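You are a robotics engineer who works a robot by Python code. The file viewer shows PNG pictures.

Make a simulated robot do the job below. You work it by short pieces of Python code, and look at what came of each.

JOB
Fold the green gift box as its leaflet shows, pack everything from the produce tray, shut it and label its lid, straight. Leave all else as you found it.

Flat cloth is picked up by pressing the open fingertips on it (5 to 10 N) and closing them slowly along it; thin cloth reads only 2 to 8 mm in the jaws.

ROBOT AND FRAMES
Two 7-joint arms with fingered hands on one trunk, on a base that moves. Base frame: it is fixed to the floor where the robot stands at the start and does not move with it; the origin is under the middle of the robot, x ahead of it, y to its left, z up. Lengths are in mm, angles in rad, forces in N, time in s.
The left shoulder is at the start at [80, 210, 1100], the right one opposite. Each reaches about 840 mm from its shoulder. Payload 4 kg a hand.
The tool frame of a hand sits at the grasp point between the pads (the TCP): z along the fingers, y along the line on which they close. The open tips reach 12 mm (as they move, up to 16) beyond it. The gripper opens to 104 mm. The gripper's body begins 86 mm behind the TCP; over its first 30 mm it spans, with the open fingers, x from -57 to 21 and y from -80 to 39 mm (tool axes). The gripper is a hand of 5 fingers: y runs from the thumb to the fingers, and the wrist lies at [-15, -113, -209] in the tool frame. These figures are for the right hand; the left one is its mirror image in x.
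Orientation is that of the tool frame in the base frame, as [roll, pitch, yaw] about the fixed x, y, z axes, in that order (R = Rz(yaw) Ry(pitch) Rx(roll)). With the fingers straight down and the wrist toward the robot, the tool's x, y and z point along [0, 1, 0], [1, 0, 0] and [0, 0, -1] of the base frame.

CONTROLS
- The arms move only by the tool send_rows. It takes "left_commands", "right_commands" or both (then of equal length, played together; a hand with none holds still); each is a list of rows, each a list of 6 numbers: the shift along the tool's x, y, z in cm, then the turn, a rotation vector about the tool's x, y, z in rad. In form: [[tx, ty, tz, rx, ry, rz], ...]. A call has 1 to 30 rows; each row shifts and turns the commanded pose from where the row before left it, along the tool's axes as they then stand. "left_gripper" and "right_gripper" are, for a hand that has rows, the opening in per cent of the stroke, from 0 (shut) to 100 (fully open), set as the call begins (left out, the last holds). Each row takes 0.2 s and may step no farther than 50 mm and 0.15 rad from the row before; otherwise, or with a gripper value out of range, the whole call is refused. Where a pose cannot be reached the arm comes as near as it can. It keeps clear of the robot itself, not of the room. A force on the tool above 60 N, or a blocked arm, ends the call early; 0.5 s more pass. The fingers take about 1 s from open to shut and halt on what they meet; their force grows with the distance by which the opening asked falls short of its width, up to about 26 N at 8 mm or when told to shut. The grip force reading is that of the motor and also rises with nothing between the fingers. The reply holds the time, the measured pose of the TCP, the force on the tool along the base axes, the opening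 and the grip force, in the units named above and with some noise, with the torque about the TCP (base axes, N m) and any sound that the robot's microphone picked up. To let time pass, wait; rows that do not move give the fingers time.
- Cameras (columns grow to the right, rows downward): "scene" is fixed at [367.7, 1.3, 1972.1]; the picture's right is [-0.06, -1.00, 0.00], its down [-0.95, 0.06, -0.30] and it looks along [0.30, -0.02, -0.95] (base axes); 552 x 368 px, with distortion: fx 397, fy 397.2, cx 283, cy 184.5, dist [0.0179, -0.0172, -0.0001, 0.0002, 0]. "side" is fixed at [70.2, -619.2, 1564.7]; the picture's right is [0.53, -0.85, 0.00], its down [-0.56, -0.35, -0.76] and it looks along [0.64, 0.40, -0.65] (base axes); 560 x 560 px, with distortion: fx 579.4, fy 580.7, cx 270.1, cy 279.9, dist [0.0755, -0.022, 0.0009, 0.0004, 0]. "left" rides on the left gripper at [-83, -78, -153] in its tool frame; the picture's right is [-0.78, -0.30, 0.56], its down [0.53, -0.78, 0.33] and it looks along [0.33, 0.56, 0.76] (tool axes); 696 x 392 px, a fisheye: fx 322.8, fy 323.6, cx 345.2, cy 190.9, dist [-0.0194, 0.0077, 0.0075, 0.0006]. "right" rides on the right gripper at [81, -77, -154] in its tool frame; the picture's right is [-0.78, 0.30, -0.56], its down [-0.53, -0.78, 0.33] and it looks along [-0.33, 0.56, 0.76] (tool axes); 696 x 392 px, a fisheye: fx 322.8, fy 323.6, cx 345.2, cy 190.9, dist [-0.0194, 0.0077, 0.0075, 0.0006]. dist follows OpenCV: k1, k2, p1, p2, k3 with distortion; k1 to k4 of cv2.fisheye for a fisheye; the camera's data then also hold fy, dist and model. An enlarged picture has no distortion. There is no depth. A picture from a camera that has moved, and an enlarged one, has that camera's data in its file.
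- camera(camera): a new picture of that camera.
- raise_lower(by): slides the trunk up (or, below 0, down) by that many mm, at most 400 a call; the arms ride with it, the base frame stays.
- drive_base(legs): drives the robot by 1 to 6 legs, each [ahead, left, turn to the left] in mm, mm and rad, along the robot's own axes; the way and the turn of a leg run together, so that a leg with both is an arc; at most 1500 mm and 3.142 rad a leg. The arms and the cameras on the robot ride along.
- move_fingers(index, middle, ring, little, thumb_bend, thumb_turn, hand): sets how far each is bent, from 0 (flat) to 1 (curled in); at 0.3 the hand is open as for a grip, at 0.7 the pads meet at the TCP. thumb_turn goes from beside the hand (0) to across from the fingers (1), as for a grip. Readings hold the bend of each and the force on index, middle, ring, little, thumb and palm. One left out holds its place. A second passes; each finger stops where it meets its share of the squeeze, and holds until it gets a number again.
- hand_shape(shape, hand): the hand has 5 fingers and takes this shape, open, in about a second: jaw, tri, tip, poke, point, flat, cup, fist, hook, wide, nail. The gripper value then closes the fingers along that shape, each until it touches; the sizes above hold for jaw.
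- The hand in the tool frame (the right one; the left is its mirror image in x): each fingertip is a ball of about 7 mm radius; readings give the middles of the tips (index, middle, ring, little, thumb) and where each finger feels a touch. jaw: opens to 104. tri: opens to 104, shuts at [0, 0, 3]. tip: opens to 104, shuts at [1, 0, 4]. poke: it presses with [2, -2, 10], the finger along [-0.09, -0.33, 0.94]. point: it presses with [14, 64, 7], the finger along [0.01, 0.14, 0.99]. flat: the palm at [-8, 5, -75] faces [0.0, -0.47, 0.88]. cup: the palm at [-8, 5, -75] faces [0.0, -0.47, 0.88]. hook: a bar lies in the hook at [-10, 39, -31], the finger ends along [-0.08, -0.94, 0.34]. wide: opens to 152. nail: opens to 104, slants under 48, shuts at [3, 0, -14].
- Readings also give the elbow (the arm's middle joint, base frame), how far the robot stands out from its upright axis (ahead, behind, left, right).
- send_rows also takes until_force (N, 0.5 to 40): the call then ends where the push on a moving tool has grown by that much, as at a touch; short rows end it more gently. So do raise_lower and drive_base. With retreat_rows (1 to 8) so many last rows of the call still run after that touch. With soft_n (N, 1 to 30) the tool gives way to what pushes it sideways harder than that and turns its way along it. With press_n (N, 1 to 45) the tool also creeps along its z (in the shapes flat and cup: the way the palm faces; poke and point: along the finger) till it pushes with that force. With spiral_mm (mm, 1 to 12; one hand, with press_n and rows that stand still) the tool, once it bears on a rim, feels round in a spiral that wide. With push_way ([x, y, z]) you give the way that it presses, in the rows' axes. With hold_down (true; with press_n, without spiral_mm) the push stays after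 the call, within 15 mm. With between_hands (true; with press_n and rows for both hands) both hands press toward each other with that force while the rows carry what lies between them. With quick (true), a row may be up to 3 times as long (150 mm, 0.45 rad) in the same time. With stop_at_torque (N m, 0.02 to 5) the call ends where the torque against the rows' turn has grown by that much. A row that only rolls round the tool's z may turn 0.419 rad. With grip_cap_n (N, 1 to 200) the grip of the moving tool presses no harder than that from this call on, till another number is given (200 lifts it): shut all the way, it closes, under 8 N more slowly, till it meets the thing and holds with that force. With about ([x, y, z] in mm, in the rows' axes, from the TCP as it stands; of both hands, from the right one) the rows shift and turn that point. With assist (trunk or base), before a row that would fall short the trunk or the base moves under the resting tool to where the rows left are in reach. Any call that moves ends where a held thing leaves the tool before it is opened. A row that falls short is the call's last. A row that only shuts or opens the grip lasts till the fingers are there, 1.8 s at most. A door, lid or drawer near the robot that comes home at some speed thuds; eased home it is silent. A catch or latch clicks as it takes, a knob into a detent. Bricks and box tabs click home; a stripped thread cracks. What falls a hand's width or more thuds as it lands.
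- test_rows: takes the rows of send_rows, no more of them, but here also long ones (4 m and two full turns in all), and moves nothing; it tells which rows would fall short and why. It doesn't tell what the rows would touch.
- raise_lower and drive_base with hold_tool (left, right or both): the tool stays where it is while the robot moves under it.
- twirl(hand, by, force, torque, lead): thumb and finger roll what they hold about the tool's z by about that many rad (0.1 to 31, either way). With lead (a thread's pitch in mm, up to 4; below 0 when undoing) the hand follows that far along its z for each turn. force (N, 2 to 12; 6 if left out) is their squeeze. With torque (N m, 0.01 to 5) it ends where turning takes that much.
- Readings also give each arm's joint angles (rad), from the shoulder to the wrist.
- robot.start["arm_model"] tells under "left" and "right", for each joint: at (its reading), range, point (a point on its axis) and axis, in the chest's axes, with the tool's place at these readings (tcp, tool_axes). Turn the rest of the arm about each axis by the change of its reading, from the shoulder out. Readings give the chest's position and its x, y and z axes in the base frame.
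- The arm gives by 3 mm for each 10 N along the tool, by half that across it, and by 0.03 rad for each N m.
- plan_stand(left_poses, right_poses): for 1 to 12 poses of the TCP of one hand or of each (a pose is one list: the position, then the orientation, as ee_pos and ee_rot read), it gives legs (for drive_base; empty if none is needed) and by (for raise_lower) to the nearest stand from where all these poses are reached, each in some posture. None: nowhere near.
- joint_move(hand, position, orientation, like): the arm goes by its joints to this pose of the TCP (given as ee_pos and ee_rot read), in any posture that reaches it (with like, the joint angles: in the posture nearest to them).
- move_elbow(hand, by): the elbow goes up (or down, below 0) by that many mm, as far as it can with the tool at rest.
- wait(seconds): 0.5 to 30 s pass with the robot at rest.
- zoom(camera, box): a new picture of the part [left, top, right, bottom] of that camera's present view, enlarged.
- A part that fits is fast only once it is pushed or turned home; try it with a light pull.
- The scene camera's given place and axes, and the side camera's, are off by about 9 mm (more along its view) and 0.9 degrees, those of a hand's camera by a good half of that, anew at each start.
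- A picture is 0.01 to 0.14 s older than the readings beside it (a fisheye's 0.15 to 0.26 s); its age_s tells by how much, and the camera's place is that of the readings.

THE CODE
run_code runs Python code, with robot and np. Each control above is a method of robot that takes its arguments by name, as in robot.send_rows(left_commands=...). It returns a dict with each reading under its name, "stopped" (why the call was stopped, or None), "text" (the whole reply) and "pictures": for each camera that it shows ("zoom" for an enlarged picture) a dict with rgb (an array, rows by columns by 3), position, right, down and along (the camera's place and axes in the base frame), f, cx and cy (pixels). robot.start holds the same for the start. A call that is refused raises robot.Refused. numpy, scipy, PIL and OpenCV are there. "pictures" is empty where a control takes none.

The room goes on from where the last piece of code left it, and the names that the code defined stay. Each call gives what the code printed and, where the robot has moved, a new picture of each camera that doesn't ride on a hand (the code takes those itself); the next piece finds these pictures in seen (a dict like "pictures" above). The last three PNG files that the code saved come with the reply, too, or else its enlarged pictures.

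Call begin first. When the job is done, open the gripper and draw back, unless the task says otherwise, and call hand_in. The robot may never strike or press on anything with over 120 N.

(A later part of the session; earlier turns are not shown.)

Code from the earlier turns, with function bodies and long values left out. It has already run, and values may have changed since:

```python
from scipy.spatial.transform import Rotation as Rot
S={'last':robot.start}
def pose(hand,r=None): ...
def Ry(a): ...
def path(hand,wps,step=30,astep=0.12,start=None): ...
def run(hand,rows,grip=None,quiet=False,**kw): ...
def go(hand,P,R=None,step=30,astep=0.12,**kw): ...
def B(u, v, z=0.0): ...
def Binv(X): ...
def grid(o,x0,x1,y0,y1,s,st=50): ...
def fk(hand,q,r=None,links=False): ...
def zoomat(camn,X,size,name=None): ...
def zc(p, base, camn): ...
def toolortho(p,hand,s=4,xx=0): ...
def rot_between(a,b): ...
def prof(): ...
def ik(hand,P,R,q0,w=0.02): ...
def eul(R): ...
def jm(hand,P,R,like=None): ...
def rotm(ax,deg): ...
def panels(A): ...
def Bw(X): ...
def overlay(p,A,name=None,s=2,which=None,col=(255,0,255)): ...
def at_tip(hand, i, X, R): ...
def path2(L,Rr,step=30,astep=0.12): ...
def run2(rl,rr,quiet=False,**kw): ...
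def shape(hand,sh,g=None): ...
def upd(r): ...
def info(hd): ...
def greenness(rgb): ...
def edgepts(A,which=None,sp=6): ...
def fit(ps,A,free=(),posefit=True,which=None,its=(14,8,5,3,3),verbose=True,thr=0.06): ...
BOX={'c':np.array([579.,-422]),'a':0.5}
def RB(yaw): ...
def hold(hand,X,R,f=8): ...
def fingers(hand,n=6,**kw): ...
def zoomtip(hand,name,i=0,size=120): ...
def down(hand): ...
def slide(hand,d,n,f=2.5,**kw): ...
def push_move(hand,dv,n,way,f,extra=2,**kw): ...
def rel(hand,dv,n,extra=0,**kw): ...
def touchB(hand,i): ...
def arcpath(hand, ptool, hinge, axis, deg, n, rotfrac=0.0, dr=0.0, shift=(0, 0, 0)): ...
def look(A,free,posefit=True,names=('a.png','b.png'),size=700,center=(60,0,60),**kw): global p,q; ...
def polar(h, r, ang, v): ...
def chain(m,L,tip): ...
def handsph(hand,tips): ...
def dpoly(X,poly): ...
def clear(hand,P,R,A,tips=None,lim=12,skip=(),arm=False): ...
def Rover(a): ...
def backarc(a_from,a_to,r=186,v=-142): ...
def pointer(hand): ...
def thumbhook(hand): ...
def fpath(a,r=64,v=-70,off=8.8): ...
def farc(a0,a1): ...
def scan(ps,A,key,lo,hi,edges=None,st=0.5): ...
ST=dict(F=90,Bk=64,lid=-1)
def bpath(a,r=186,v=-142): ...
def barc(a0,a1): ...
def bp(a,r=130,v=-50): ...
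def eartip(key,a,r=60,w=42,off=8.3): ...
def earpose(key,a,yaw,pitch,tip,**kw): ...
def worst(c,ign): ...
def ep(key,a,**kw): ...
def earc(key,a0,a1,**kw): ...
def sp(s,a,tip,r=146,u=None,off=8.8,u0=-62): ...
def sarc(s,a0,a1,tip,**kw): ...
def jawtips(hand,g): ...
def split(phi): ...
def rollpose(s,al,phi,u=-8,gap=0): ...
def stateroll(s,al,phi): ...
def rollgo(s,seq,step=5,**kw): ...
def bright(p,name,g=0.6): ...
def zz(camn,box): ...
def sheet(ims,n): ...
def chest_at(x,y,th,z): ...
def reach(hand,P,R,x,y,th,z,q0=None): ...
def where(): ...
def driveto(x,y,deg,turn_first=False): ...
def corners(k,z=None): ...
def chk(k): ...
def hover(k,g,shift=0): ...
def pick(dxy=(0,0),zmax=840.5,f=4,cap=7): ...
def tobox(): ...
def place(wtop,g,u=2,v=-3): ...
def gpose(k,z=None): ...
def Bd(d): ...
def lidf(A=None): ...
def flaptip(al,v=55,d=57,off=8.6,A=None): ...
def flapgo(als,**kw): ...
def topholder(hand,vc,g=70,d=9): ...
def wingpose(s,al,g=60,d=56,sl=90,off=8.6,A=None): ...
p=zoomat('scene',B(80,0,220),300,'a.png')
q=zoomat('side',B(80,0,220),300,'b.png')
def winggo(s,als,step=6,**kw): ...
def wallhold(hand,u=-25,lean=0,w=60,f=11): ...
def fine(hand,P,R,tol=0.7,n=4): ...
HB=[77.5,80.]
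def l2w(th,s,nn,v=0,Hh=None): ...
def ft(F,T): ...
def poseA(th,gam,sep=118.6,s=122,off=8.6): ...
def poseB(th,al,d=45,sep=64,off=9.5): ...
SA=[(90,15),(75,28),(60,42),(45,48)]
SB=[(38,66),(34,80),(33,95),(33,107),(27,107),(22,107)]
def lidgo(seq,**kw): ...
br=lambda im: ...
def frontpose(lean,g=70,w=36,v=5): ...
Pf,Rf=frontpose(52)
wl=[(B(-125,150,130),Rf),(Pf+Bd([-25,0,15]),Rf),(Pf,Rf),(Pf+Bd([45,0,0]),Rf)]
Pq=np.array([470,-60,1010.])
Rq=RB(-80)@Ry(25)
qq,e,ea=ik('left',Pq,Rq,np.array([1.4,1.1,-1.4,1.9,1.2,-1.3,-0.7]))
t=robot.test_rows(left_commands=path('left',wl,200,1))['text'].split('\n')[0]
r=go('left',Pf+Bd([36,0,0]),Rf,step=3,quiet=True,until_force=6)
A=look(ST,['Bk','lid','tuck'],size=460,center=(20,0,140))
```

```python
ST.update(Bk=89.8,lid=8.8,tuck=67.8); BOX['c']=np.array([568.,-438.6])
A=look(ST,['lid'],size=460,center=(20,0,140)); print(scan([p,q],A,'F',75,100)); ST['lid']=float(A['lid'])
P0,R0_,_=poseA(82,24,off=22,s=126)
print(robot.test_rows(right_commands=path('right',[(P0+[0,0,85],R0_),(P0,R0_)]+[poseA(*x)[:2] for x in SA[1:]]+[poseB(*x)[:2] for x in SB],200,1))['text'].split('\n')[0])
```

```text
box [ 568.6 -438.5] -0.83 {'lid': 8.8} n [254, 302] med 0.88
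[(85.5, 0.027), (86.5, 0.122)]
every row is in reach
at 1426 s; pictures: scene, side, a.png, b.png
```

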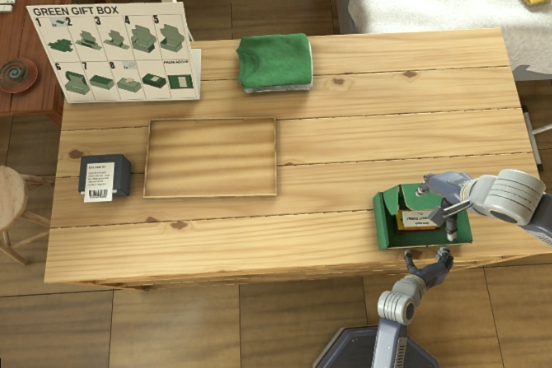

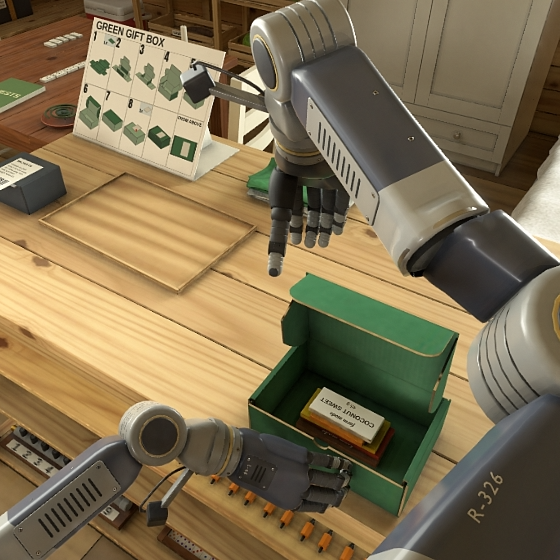

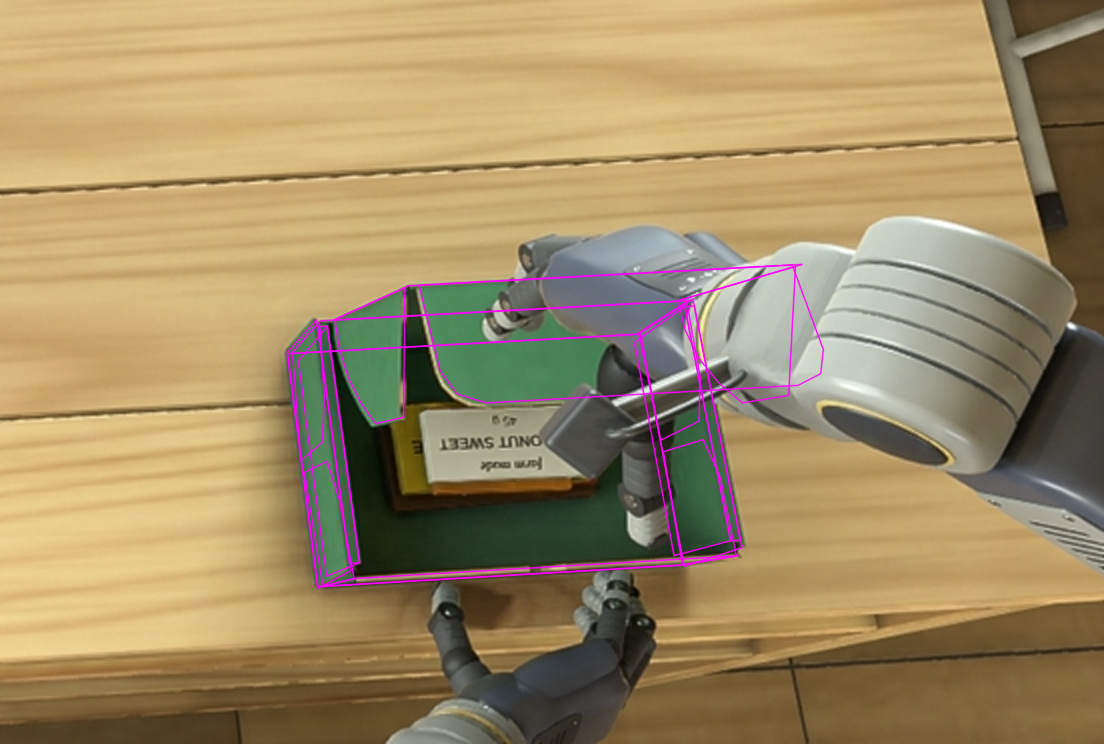

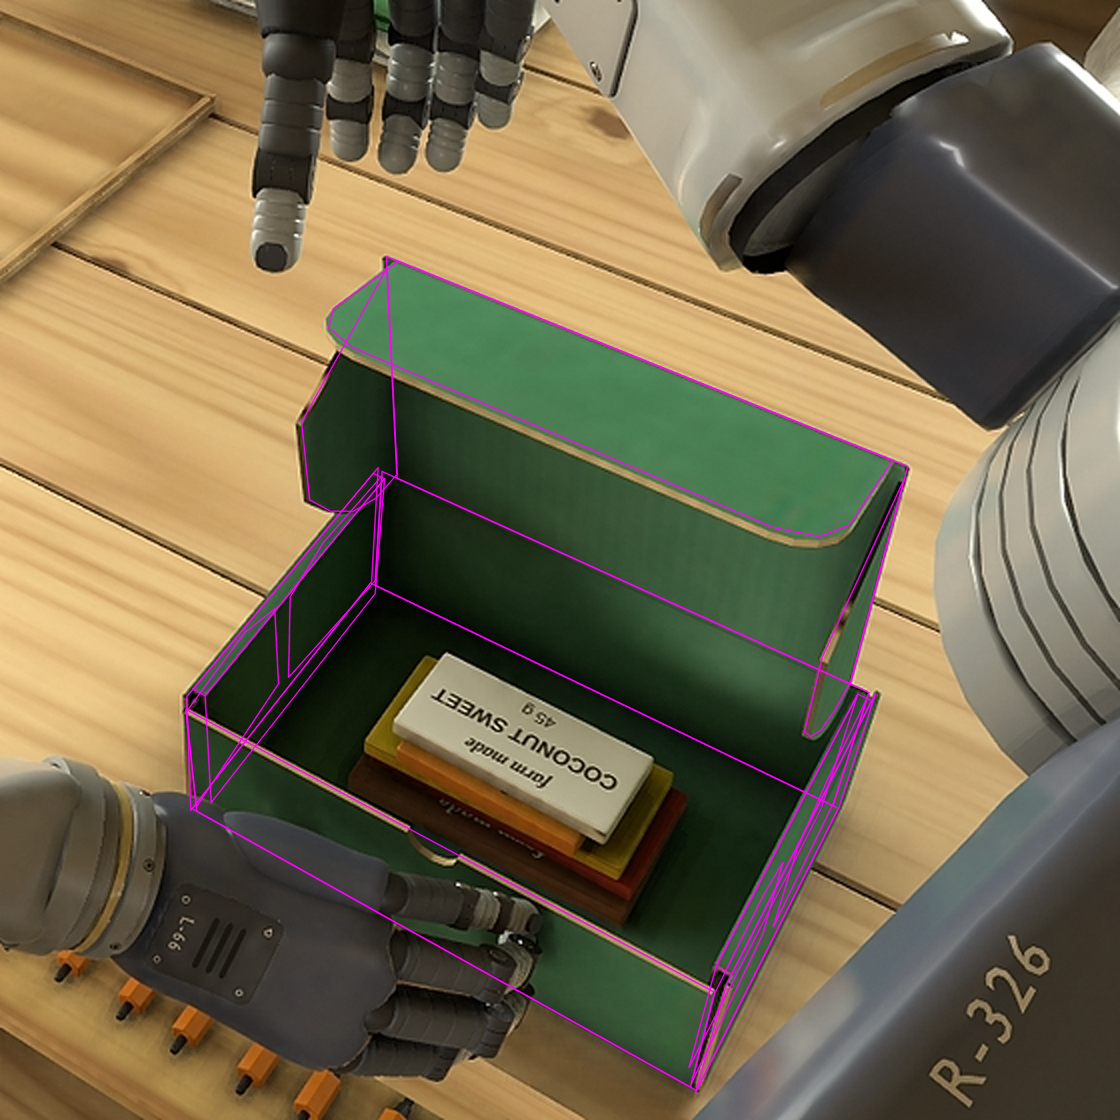

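```python
r=go('right',P0+[0,0,85],R0_,quiet=True); r=go('right',P0,R0_,step=12,quiet=True); info('right')
lidgo([(76,30,126),(66,38,124),(57,44,122),(47,48,120)]); info('left')
A=look({**ST,'lid':42,'Bk':90.3},['lid','tuck'],size=420,center=(10,0,120))
```

```text
r touch None ff [0.0, 0.1, 0.0, 0.1, 0.0, 0.0] F [-0.6, -0.5, 0.3] idx [ 86.1   7.7 209.4] thumb [-28.    1.7 244.2]
76 r touch [None, [-10.7, 53.6, 7.1], None, None, None] ff [0.2, 0.3, 0.0, 0.0, 0.1, 0.0] F [0.3, 0.4, -0.4] idx [ 57.    1.6 206.2] thumb [-57.2  -3.4 241. ]
66 r touch [[4.9, 53.9, 6.5], [-11.0, 55.1, 8.9], None, None, None] ff [0.4, 1.3, 0.0, 0.0, 0.0, 0.0] F [0.6, -1.0, 0.9] idx [ 35.2   8.4 197. ] thumb [-80.9   2.2 226.4]
57 r touch [[5.4, 46.2, 8.9], None, None, None, None] ff [2.1, 0.0, 0.0, 0.0, 0.0, 0.0] F [2.7, 0.6, 0.0] idx [  8.7   4.9 188.1] thumb [-99.4  -0.8 211.5]
47 r touch [[5.9, 47.5, 9.1], None, None, None, None] ff [1.6, 0.0, 0.0, 0.1, 0.0, 0.1] F [0.9, -0.3, 0.6] idx [ -6.2   7.  176. ] thumb [-117.     0.8  186.1]
l touch [None, None, [32.3, 46.4, 8.2], None, None] ff [0.0, 0.1, 0.8, 0.1, 0.0, 0.1] F [-1.8, 0.2, -0.1] idx [-107.   -37.8   29.2] thumb [-88.6  46.7  35.1]
box [ 569.2 -438.2] -0.76 {'lid': 43.8, 'tuck': 66.0} n [267, 165] med 0.66
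at 1436 s; pictures: scene, side, a.png, b.png
```

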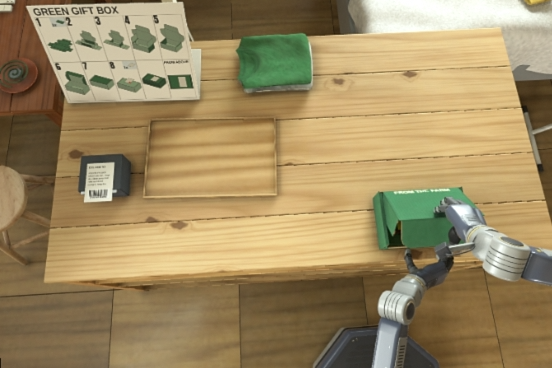

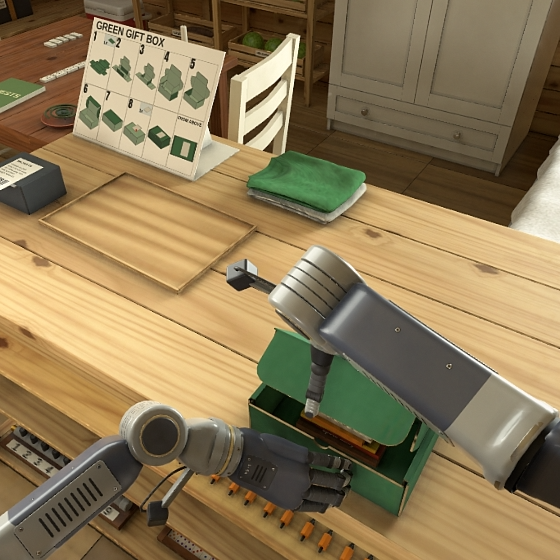

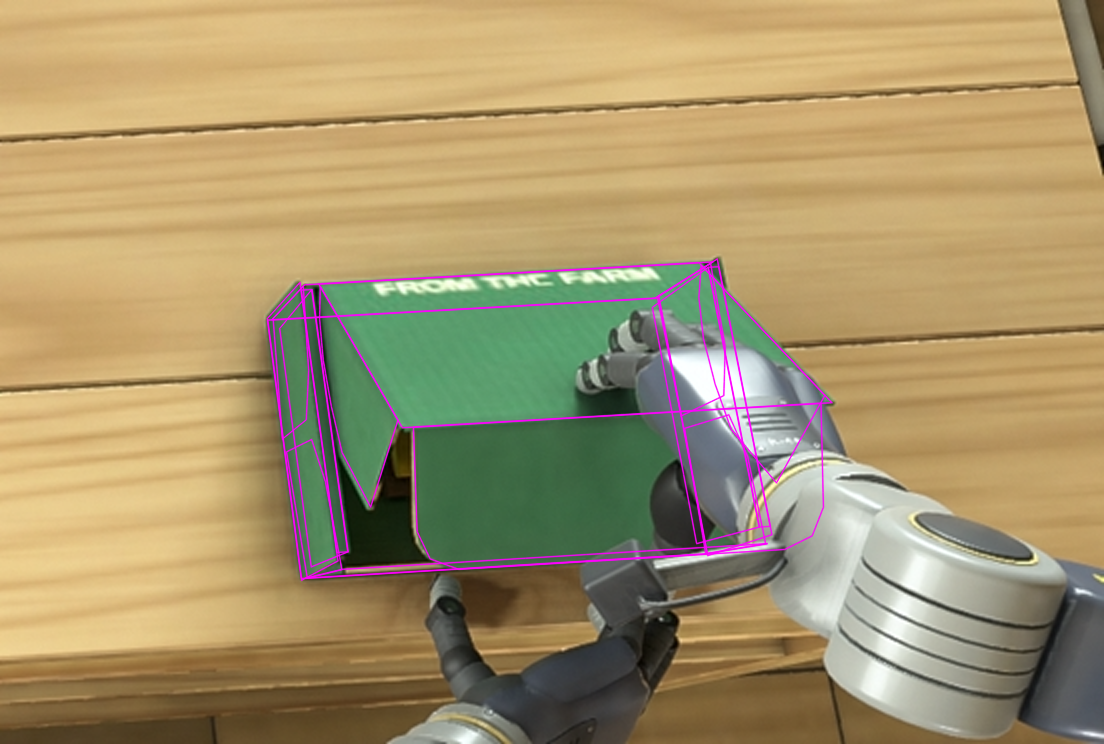

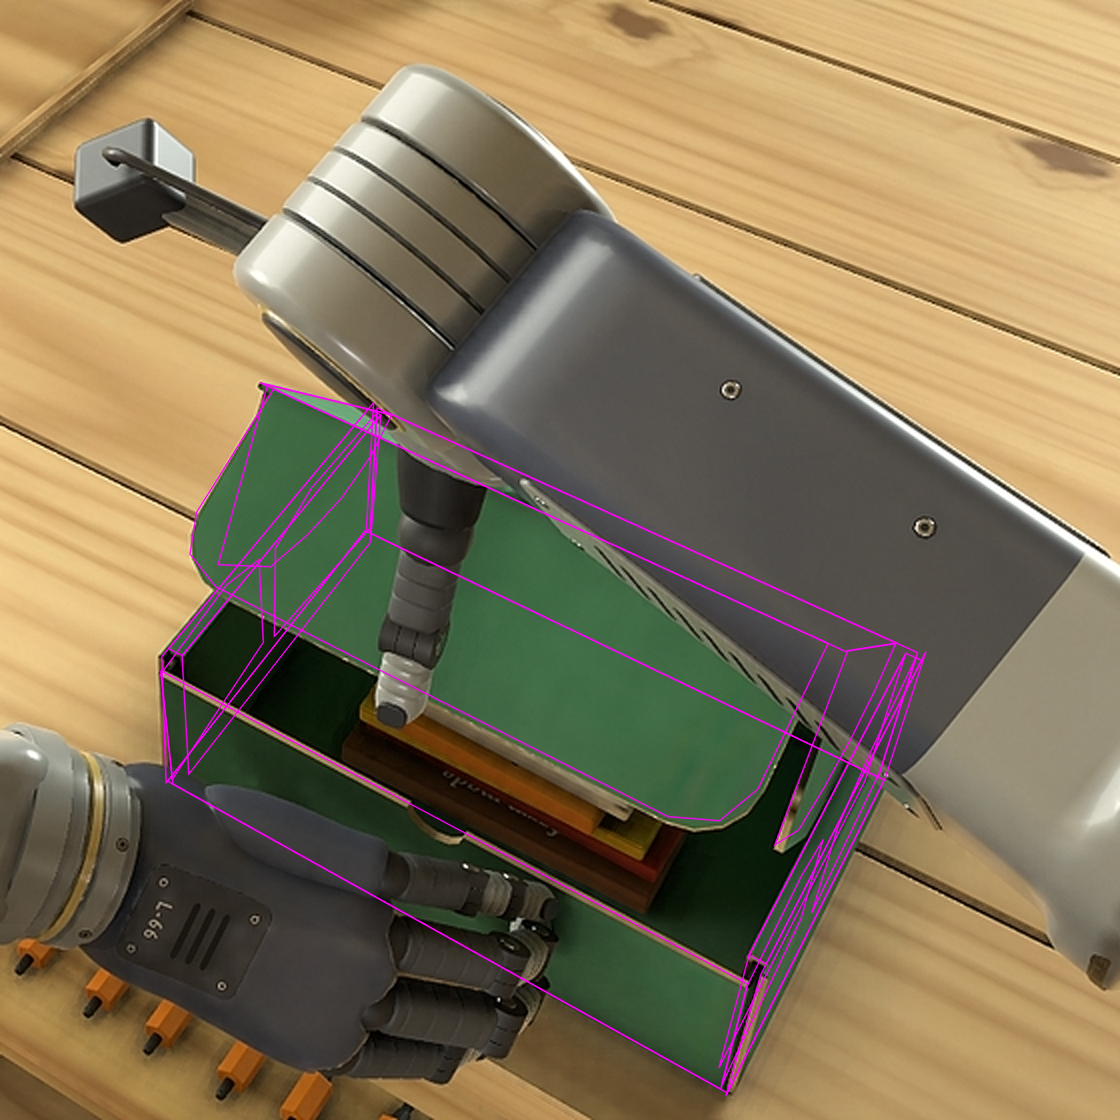

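```python
for th,gm,sep in ((45,48,105),(43,48,92),(41,48,80)):
    P,R,g=poseA(th,gm,sep=sep,s=121); r=go('right',P,R,step=4,astep=0.05,grip=float(g),quiet=True); print(th,round(g),end=' '); info('right')
P,R,g=poseB(39,66); r=go('right',P,R,step=4,astep=0.05,grip=float(g),quiet=True); info('right')
ST.update(Bk=90.2,lid=51,tuck=68)
for yw in (-90,-92,-94): print(yw,clear('left',B(93,25,60),RB(yw),ST,tips=jawtips('left',70),lim=12))
Rb=RB(-92); P,R=pose('left')
wl=[(P+Bd([-25,0,0]),R),(B(-130,200,70),R),(B(-30,270,150),Rb)]
t=robot.test_rows(left_commands=path('left',wl,200,1))['text'].split('\n')[0]; print(t)
if t.startswith('every'):
    r=run('left',path('left',wl,20),quiet=True); print(r['stopped'],Binv(pose('left')[0]),r['left_elbow'],r['left_joint angles'])
A=look(ST,['lid','tuck'],size=420,center=(10,0,120)); info('right')
```

```text
45 87 r touch [[5.9, 47.9, 8.6], None, None, None, None] ff [1.9, 0.0, 0.0, 0.0, 0.0, 0.1] F [1.2, 0.1, 1.9] idx [ -3.    4.1 170.2] thumb [-100.9   -1.1  175.1]
43 74 r touch [[5.1, 45.8, 7.3], None, None, None, None] ff [1.5, 0.0, 0.0, 0.0, 0.0, 0.0] F [1.7, -0.4, 1.4] idx [ -2.5   4.7 169.8] thumb [-97.6   0.5 169.3]
41 63 r touch [[6.6, 42.5, 8.9], None, None, None, [-0.3, -41.8, 10.6]] ff [1.6, 0.0, 0.1, 0.1, 0.6, 0.1] F [0.9, 0.3, 1.3] idx [  0.6   5.3 164.3] thumb [-90.2   0.1 161.6]
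r touch [[6.1, 42.2, 8.8], None, None, None, [0.5, -41.4, 12.2]] ff [0.8, 0.2, 0.0, 0.0, 0.5, 0.1] F [0.1, 0.3, 1.2] idx [ -6.6   6.1 169.1] thumb [-96.7   0.4 157.9]
-90 {'index1-Bk': 10, 'index2-Bk': 0, 'index3-Bk': 1, 'thumb2-Bk': -1, 'thumb3-Bk': 0, 'index1-lid': 9, 'index2-lid': 0, 'index3-lid': 3, 'thumb2-lid': -1, 'thumb3-lid': 1}
-92 {'index1-Bk': 9, 'index2-Bk': -2, 'index3-Bk': -1, 'thumb2-Bk': 1, 'thumb3-Bk': 2, 'index1-lid': 8, 'index2-lid': -2, 'index3-lid': 2, 'thumb2-lid': 1, 'thumb3-lid': 3}
-94 {'index1-Bk': 9, 'index2-Bk': -4, 'index3-Bk': -3, 'thumb2-Bk': 3, 'thumb3-Bk': 4, 'index1-lid': 7, 'index2-lid': -4, 'index3-lid': 0, 'thumb2-lid': 3, 'thumb3-lid': 5}
every row is in reach
None [-30.  270.1 148.7] [271.1, 28.8, 1163.7] [0.761, 1.36, -1.388, 1.021, 1.927, -1.494, -1.403]
box [ 569.1 -437.4] -0.78 {'lid': 44.4, 'tuck': 63.6} n [295, 114] med 0.39
r touch [[5.8, 42.2, 8.8], None, None, None, None] ff [0.9, 0.0, 0.0, 0.0, 0.3, 0.1] F [-0.1, 0.7, 0.6] idx [ -5.6   6.8 169. ] thumb [-95.7   1.  157.9]
at 1444 s; pictures: scene, side, a.png, b.png
```

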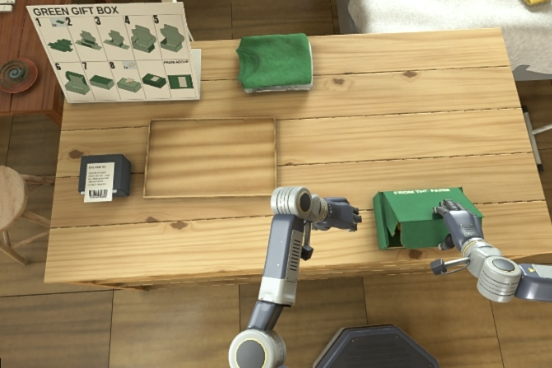

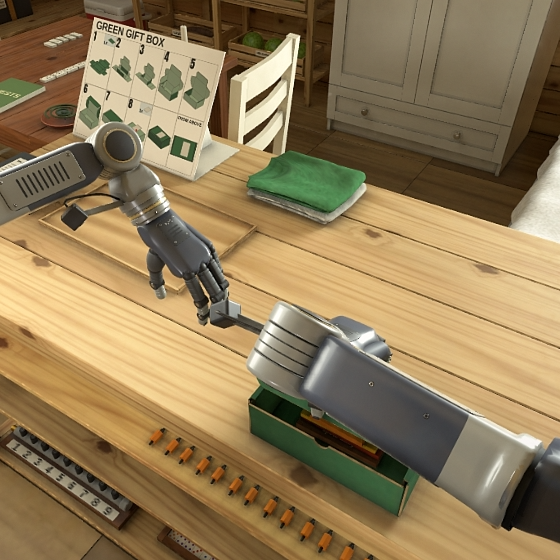

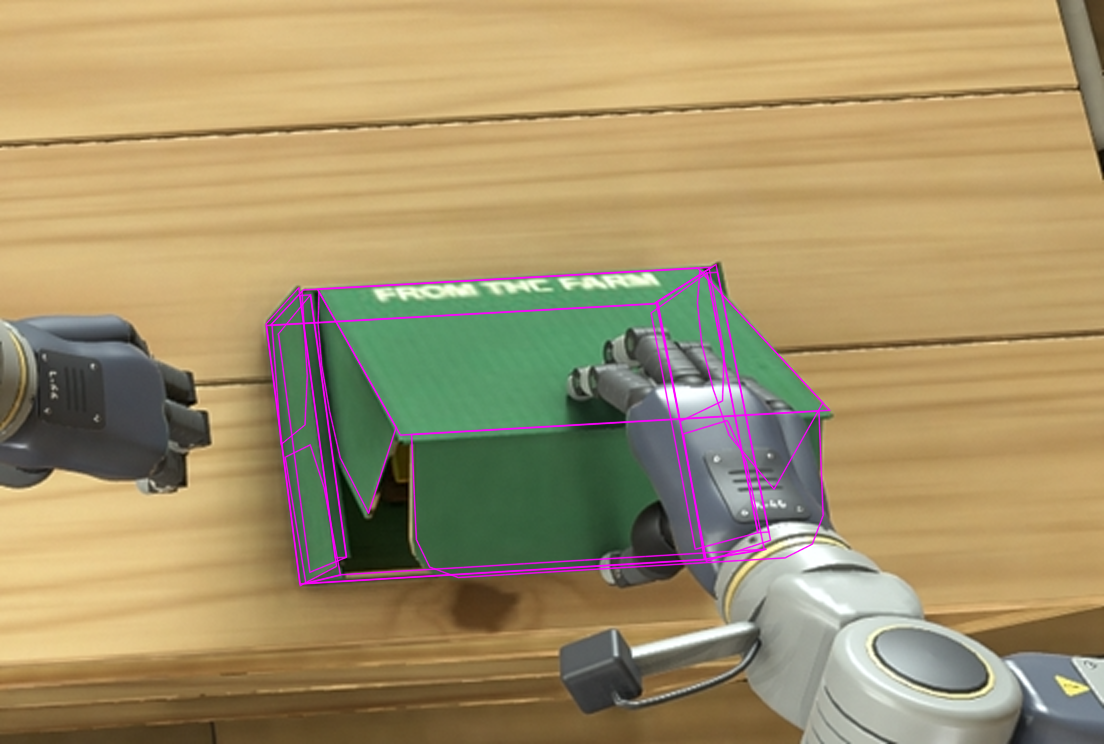

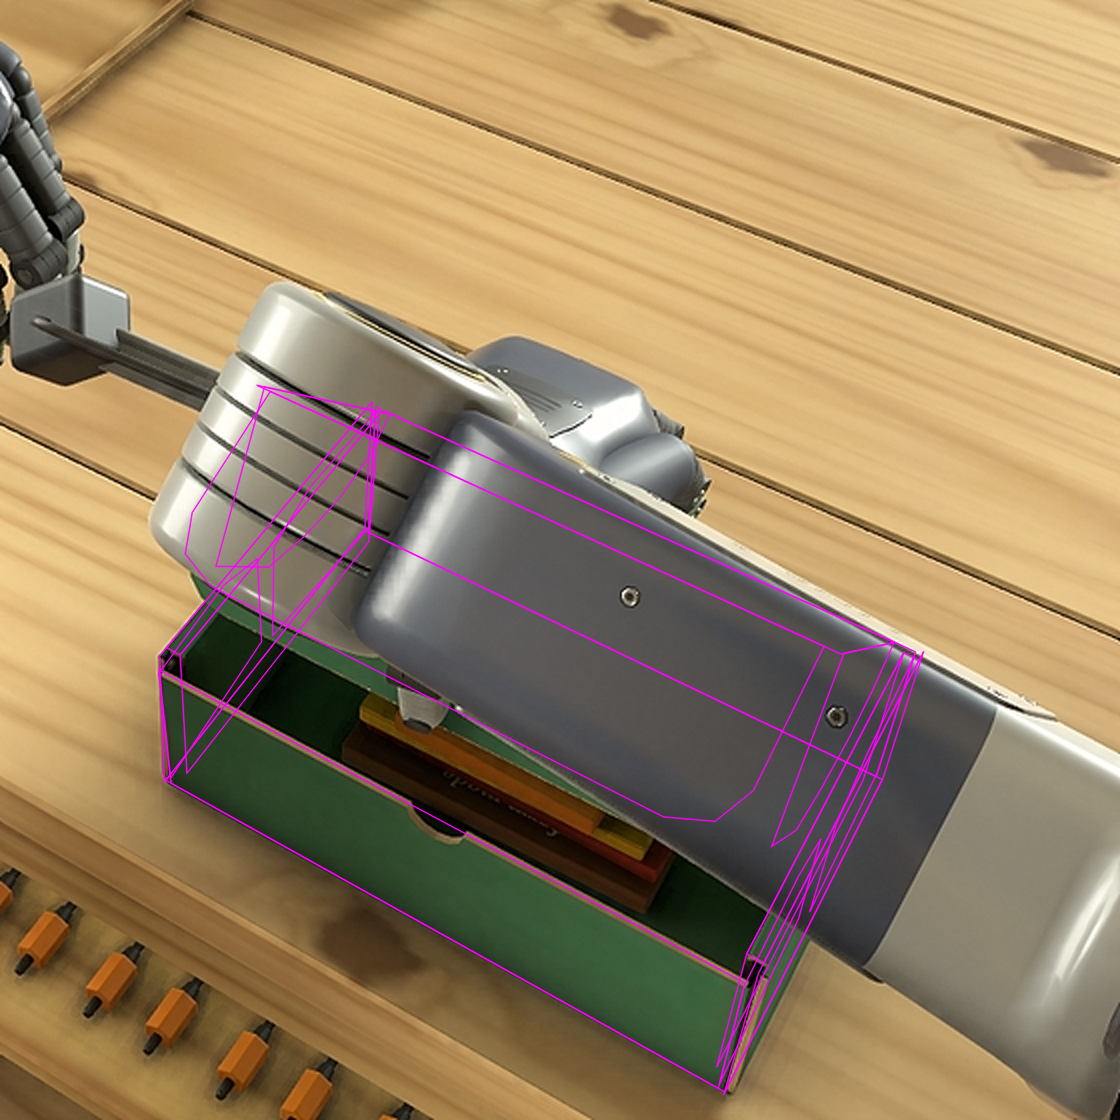

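```python
r=S['last']; print(r['right_gripper_width'],r['right_gripper_force'],r['right_bend'])
r=run('right',[[0]*6]*5,grip=75,quiet=True); print(r['right_gripper_width'],r['right_gripper_force'],r['right_fingertips']); info('right')
r=upd(robot.drive_base(legs=[[55.,0.,0.]],hold_tool='right')); print(r['stopped'],where(),Binv(pose('left')[0])); info('right')
Rb=RB(-90.5); wl=[(B(115,240,110),Rb),(B(112,25,62),Rb),(B(95,25,60),Rb)]
t=robot.test_rows(left_commands=path('left',wl,200,1))['text'].split('\n')[0]; print(t)
print(clear('left',B(93,25,60),Rb,{**ST,'lid':44.4},tips=jawtips('left',70),lim=40,skip=('Bk','eBL','eBR','sL','iL','rL','base')))
```

```text
88.3 5.1 [0.39, 0.36, 0.4, 0.42, 0.36, 0.99]
88.3 5.1 [[5.2, 47.1, 4.5], [-11.0, 52.2, 4.0], [-27.0, 46.9, -0.4], [-43.5, 46.9, -14.1], [-0.2, -43.7, 5.4]]
r touch [[6.6, 41.6, 8.8], None, None, None, [0.4, -40.6, 11.6]] ff [0.9, 0.0, 0.0, 0.1, 0.3, 0.0] F [0.6, 0.6, 1.1] idx [ -5.5   6.7 169. ] thumb [-95.6   0.9 157.9]
stopped in leg 1: the held thing left the tool; the commanded pose is now the measured one (0.2, -395.7, 0.011) [-22.9 267.4 149.5]
r touch [[5.4, 41.7, 9.1], None, None, None, None] ff [1.1, 0.0, 0.1, 0.1, 0.1, 0.0] F [0.3, 0.2, 0.8] idx [ -5.8   5.5 169.8] thumb [-95.9  -0.3 158.7]
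left hand would fall short: row 1, 2, 3, 4 (row 1: joint 4 at its end (1 is at the shoulder); short by 38.0 mm and 0.0 rad; no clear posture reaches the last pose from here; it does with the base 100.0 mm ahead and 0.0 to the left; it does with the tool turned by [-0.017, -0.524, 0.0] rad about the base axes; with assist the robot looks for a place from which the rows are in reach)
{'index1-lid': 8, 'index2-lid': -1, 'index3-lid': 3, 'middle1-lid': 21, 'middle2-lid': 17, 'middle3-lid': 20, 'ring1-lid': 39, 'ring2-lid': 35, 'ring3-lid': 35, 'thumb1-lid': 15, 'thumb2-lid': 0, 'thumb3-lid': 2, 'palm-lid': 35, 'cam-lid': 28, 'cam-tuck': 28, 'thumb1-wL': 31, 'thumb2-wL': 21, 'thumb3-wL': 21, 'cam-wL': 28}
at 1448 s; pictures: scene, side
```

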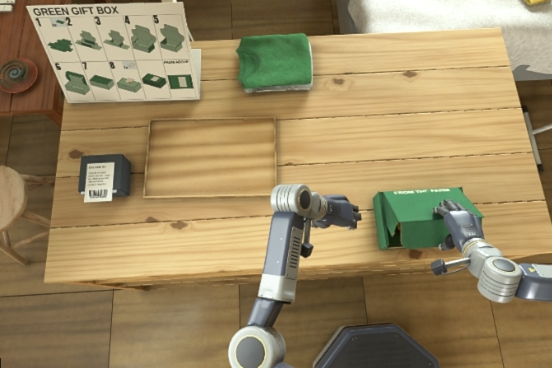

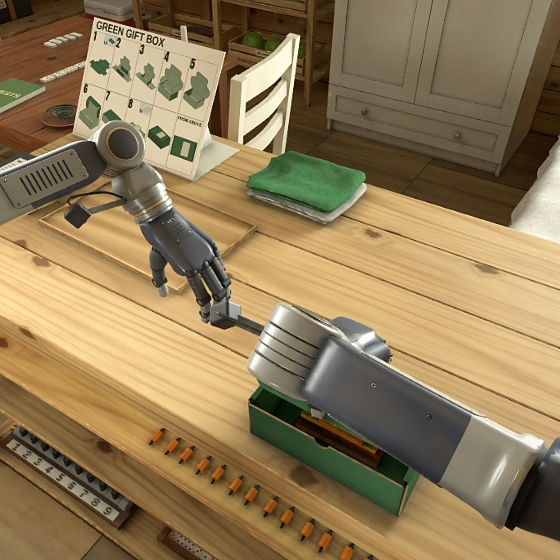

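```python
r=run('right',[[0]*6]*4,grip=100,quiet=True); info('right')
lidgo([(50,48,120),(60,44,120),(70,38,120)],off=12)
P,R=pose('right'); r=go('right',P+Bd([10,0,60]),R,step=12,quiet=True); r=run('right',[[0]*6]*6,grip=48,quiet=True); print(r['right_gripper_width'],r['right_fingertips'])
P,R=pose('right'); r=go('right',P+[-55,0,0],R,quiet=True)
driveto(55,-398,0); print(Binv(pose('left')[0]),Binv(pose('right')[0]))
A=look({**ST,'lid':28,'tuck':68},['lid','tuck'],size=420,center=(10,0,120)); ST.update(lid=float(A['lid']),tuck=float(A['tuck']))
th0=180-ST['Bk']-ST['lid']; print(th0)
t=robot.test_rows(left_commands=path('left',wl,200,1))['text'].split('\n')[0]; print(t)
SB=[(th0,60),(50,80),(42,80),(36,95),(34,107),(27,107),(22,107)]
print(robot.test_rows(right_commands=path('right',[poseB(*x)[:2] for x in SB],200,1))['text'].split('\n')[0])
```

```text
r touch [None, [-10.8, 53.2, 6.4], None, None, None] ff [0.1, 0.7, 0.0, 0.1, 0.0, 0.0] F [0.9, -1.0, 1.0] idx [  4.8   6.  173.9] thumb [-113.3    0.7  159.9]
50 r touch None ff [0.0, 0.2, 0.1, 0.1, 0.0, 0.0] F [0.6, 0.5, 0.3] idx [  9.8   6.9 180.4] thumb [-108.1    1.6  196.1]
60 r touch None ff [0.0, 0.1, 0.0, 0.0, 0.0, 0.1] F [-0.3, 1.0, -0.7] idx [ 25.3   5.3 193.4] thumb [-90.3   1.  221.6]
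70 r touch None ff [0.0, 0.1, 0.0, 0.0, 0.1, 0.1] F [-0.1, 0.4, -0.4] idx [ 48.6   6.6 198.5] thumb [-64.7   2.  234.9]
50.2 [[6.6, 32.0, 5.3], [-10.6, 31.9, 3.1], [-26.7, 32.9, 0.7], [-41.4, 35.0, -12.5], [0.0, -33.1, 3.2]]
base (56.7, -402.6, -0.008) None out [610.0, 270.0, 497.0, 395.0]
[ 31.4 262.4 149.8] [  0.9 -10.1 276.4]
box [ 569.  -438.6] -0.77 {'lid': 33.3, 'tuck': 69.3} n [188, 326] med 0.52
56.511485296380265
every row is in reach
every row is in reach
at 1466 s; pictures: scene, side, a.png, b.png
```

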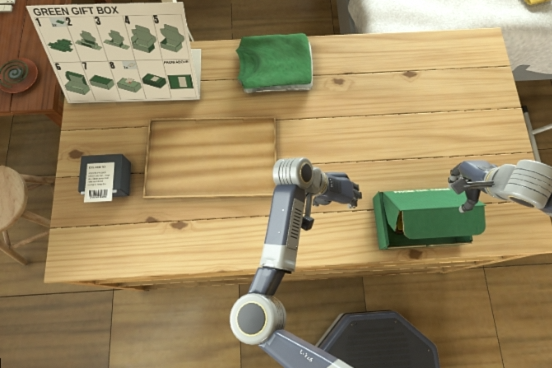

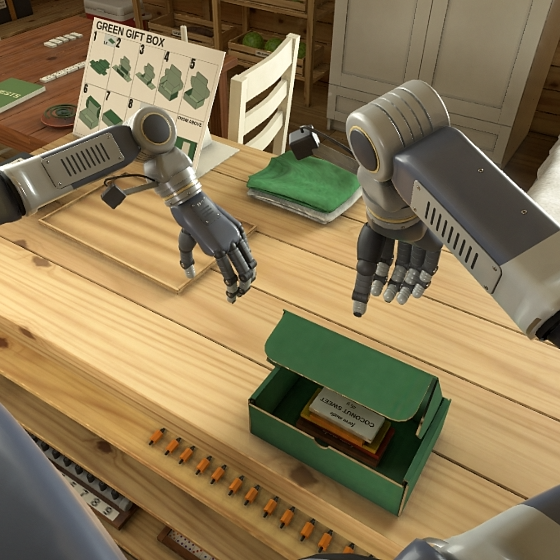

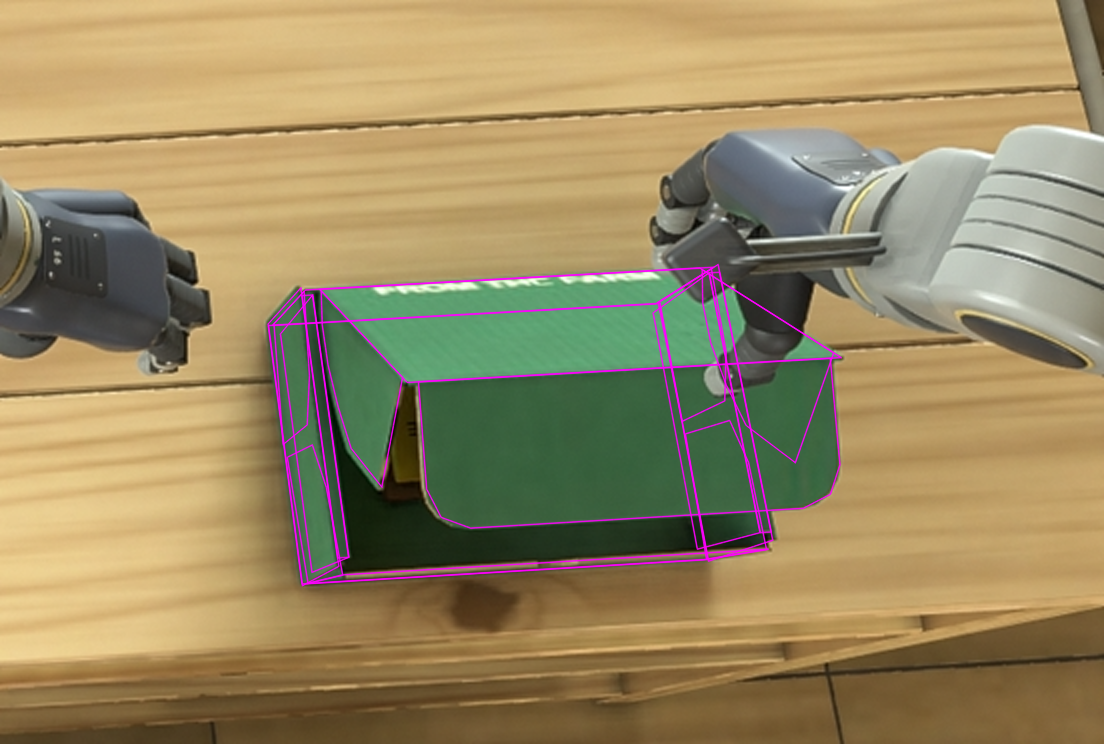

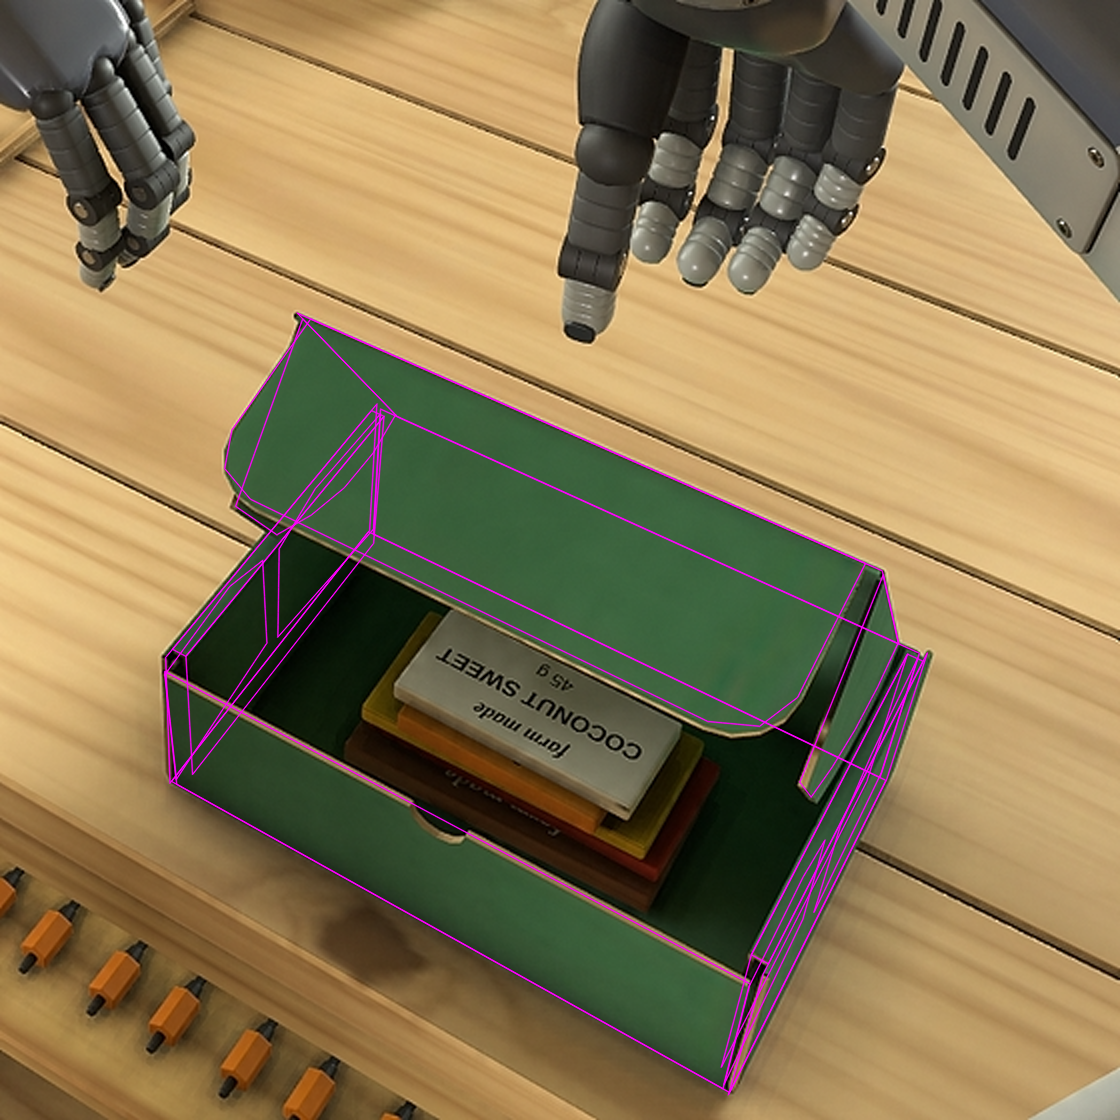

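```python
print(HB, SB)
A=look(ST,[],posefit=False,center=(20,0,110),size=800)
print(info('right'))
```

```text
[77.5, 80.0] [(56.511485296380265, 60), (50, 80), (42, 80), (36, 95), (34, 107), (27, 107), (22, 107)]
r touch None ff [0.0, 0.0, 0.1, 0.0, 0.0, 0.1] F [-0.2, 0.0, 0.5] idx [ 29.9  -2.7 261.5] thumb [-31.5  -8.4 283.5]
None
at 1466 s; pictures: a.png, b.png
```

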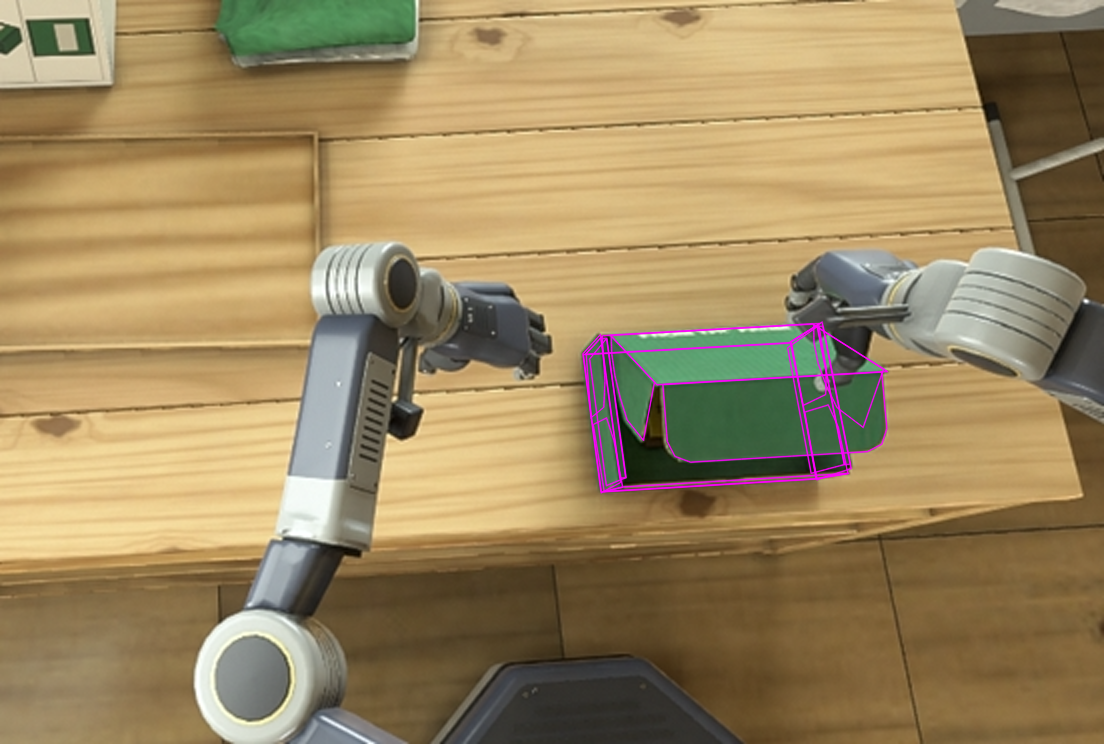

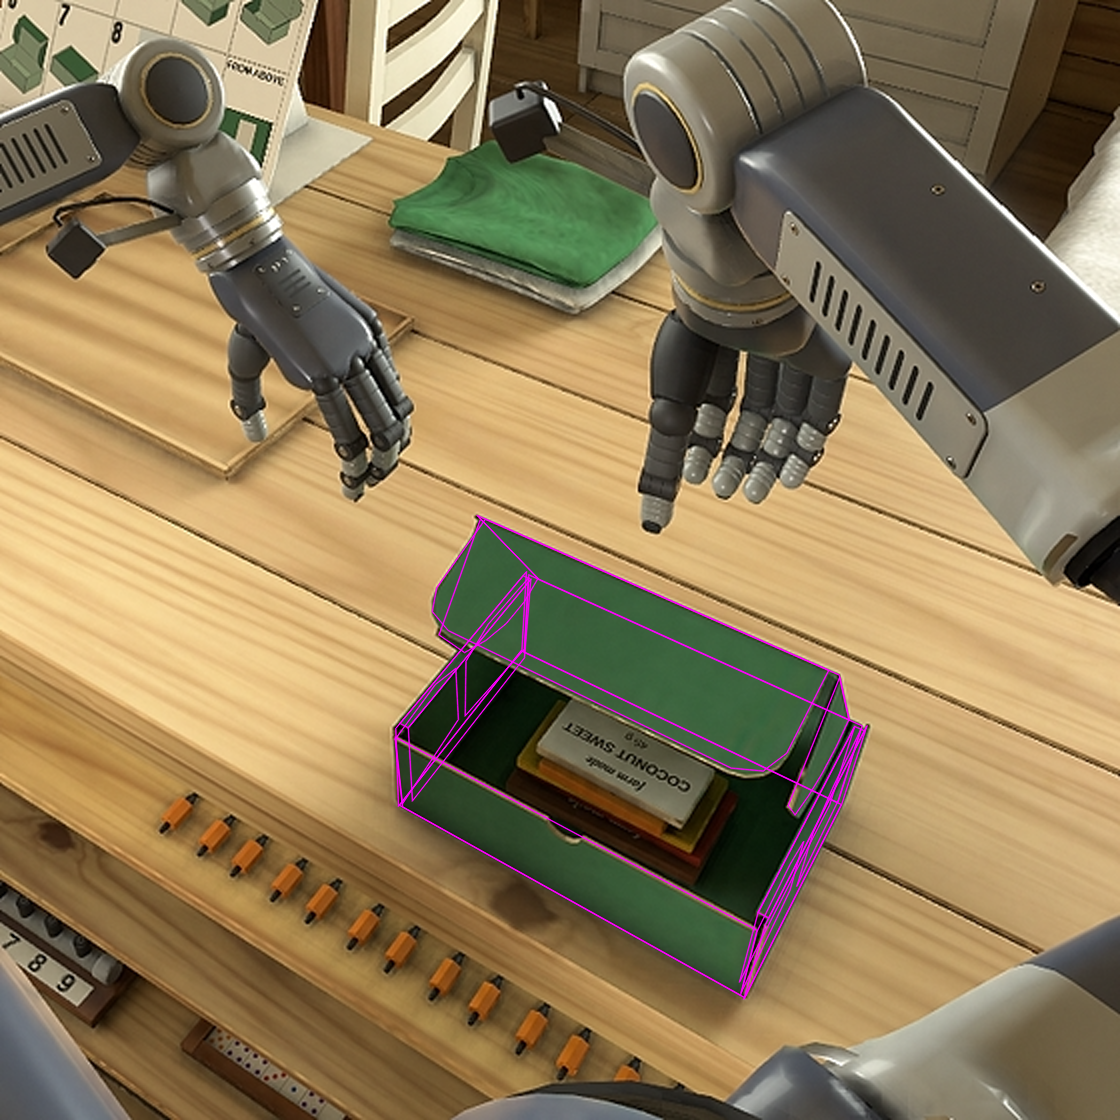

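```python
for th,al in SB:
    P,R,g=poseB(th,al); A={**ST,'lid':180-th-ST['Bk']-0,'tuck':max(al,69.3)}
    A['lid']=180-th-90.2
    H,e,n=lidf(A); 
    print(th,al,np.round(Binv(P)),round(g,1),clear('right',P,R,A,lim=5))
P,R,g=poseB(th0,60)
P0,R0_=pose('right'); print(Binv(P0), np.degrees(Rot.from_matrix(R0_.T@R).magnitude()))
rows=path('right',[(P-R[:,2]*25,R),(P-R[:,2]*3,R)],step=10,astep=0.06)
print(len(rows), robot.test_rows(right_commands=rows)['text'][:300])
```

```text
56.511485296380265 60 [-18.  -0. 206.] 47.5 {'index3-lid': 0, 'middle3-lid': 2, 'ring3-lid': 4}
50 80 [-30.  -0. 185.] 47.5 {'index3-lid': 0, 'middle3-lid': 1, 'ring3-lid': 4, 'thumb3-tuck': 1}
42 80 [-44.   0. 169.] 47.5 {'index3-lid': 0, 'middle3-lid': 1, 'ring3-lid': 4, 'thumb3-tuck': 1}
36 95 [-46.   0. 149.] 47.5 {'index3-lid': 0, 'middle3-lid': 1, 'ring3-lid': 3, 'thumb3-tuck': 1}
34 107 [-41.   0. 139.] 47.5 {'index3-lid': 0, 'middle3-lid': 1, 'ring3-lid': 3, 'thumb3-tuck': 1}
27 107 [-47.   0. 125.] 47.5 {'index3-lid': 0, 'middle3-lid': 1, 'ring3-lid': 3, 'thumb3-tuck': 1}
22 107 [-50.   0. 114.] 47.5 {'thumb3-F': 5, 'index3-lid': 0, 'middle3-lid': 1, 'ring3-lid': 3, 'thumb3-tuck': 1}
[  0.9  -8.9 276.4] 3.4803177375776317
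8 every row is in reach
right fingertips at the last pose, as now bent (base frame): [[583.0, -433.0, 1018.0], [583.0, -450.0, 1019.0], [584.0, -466.0, 1021.0], [589.0, -481.0, 1033.0], [520.0, -438.0, 1036.0]]
at 1466 s; pictures: scene, side
```

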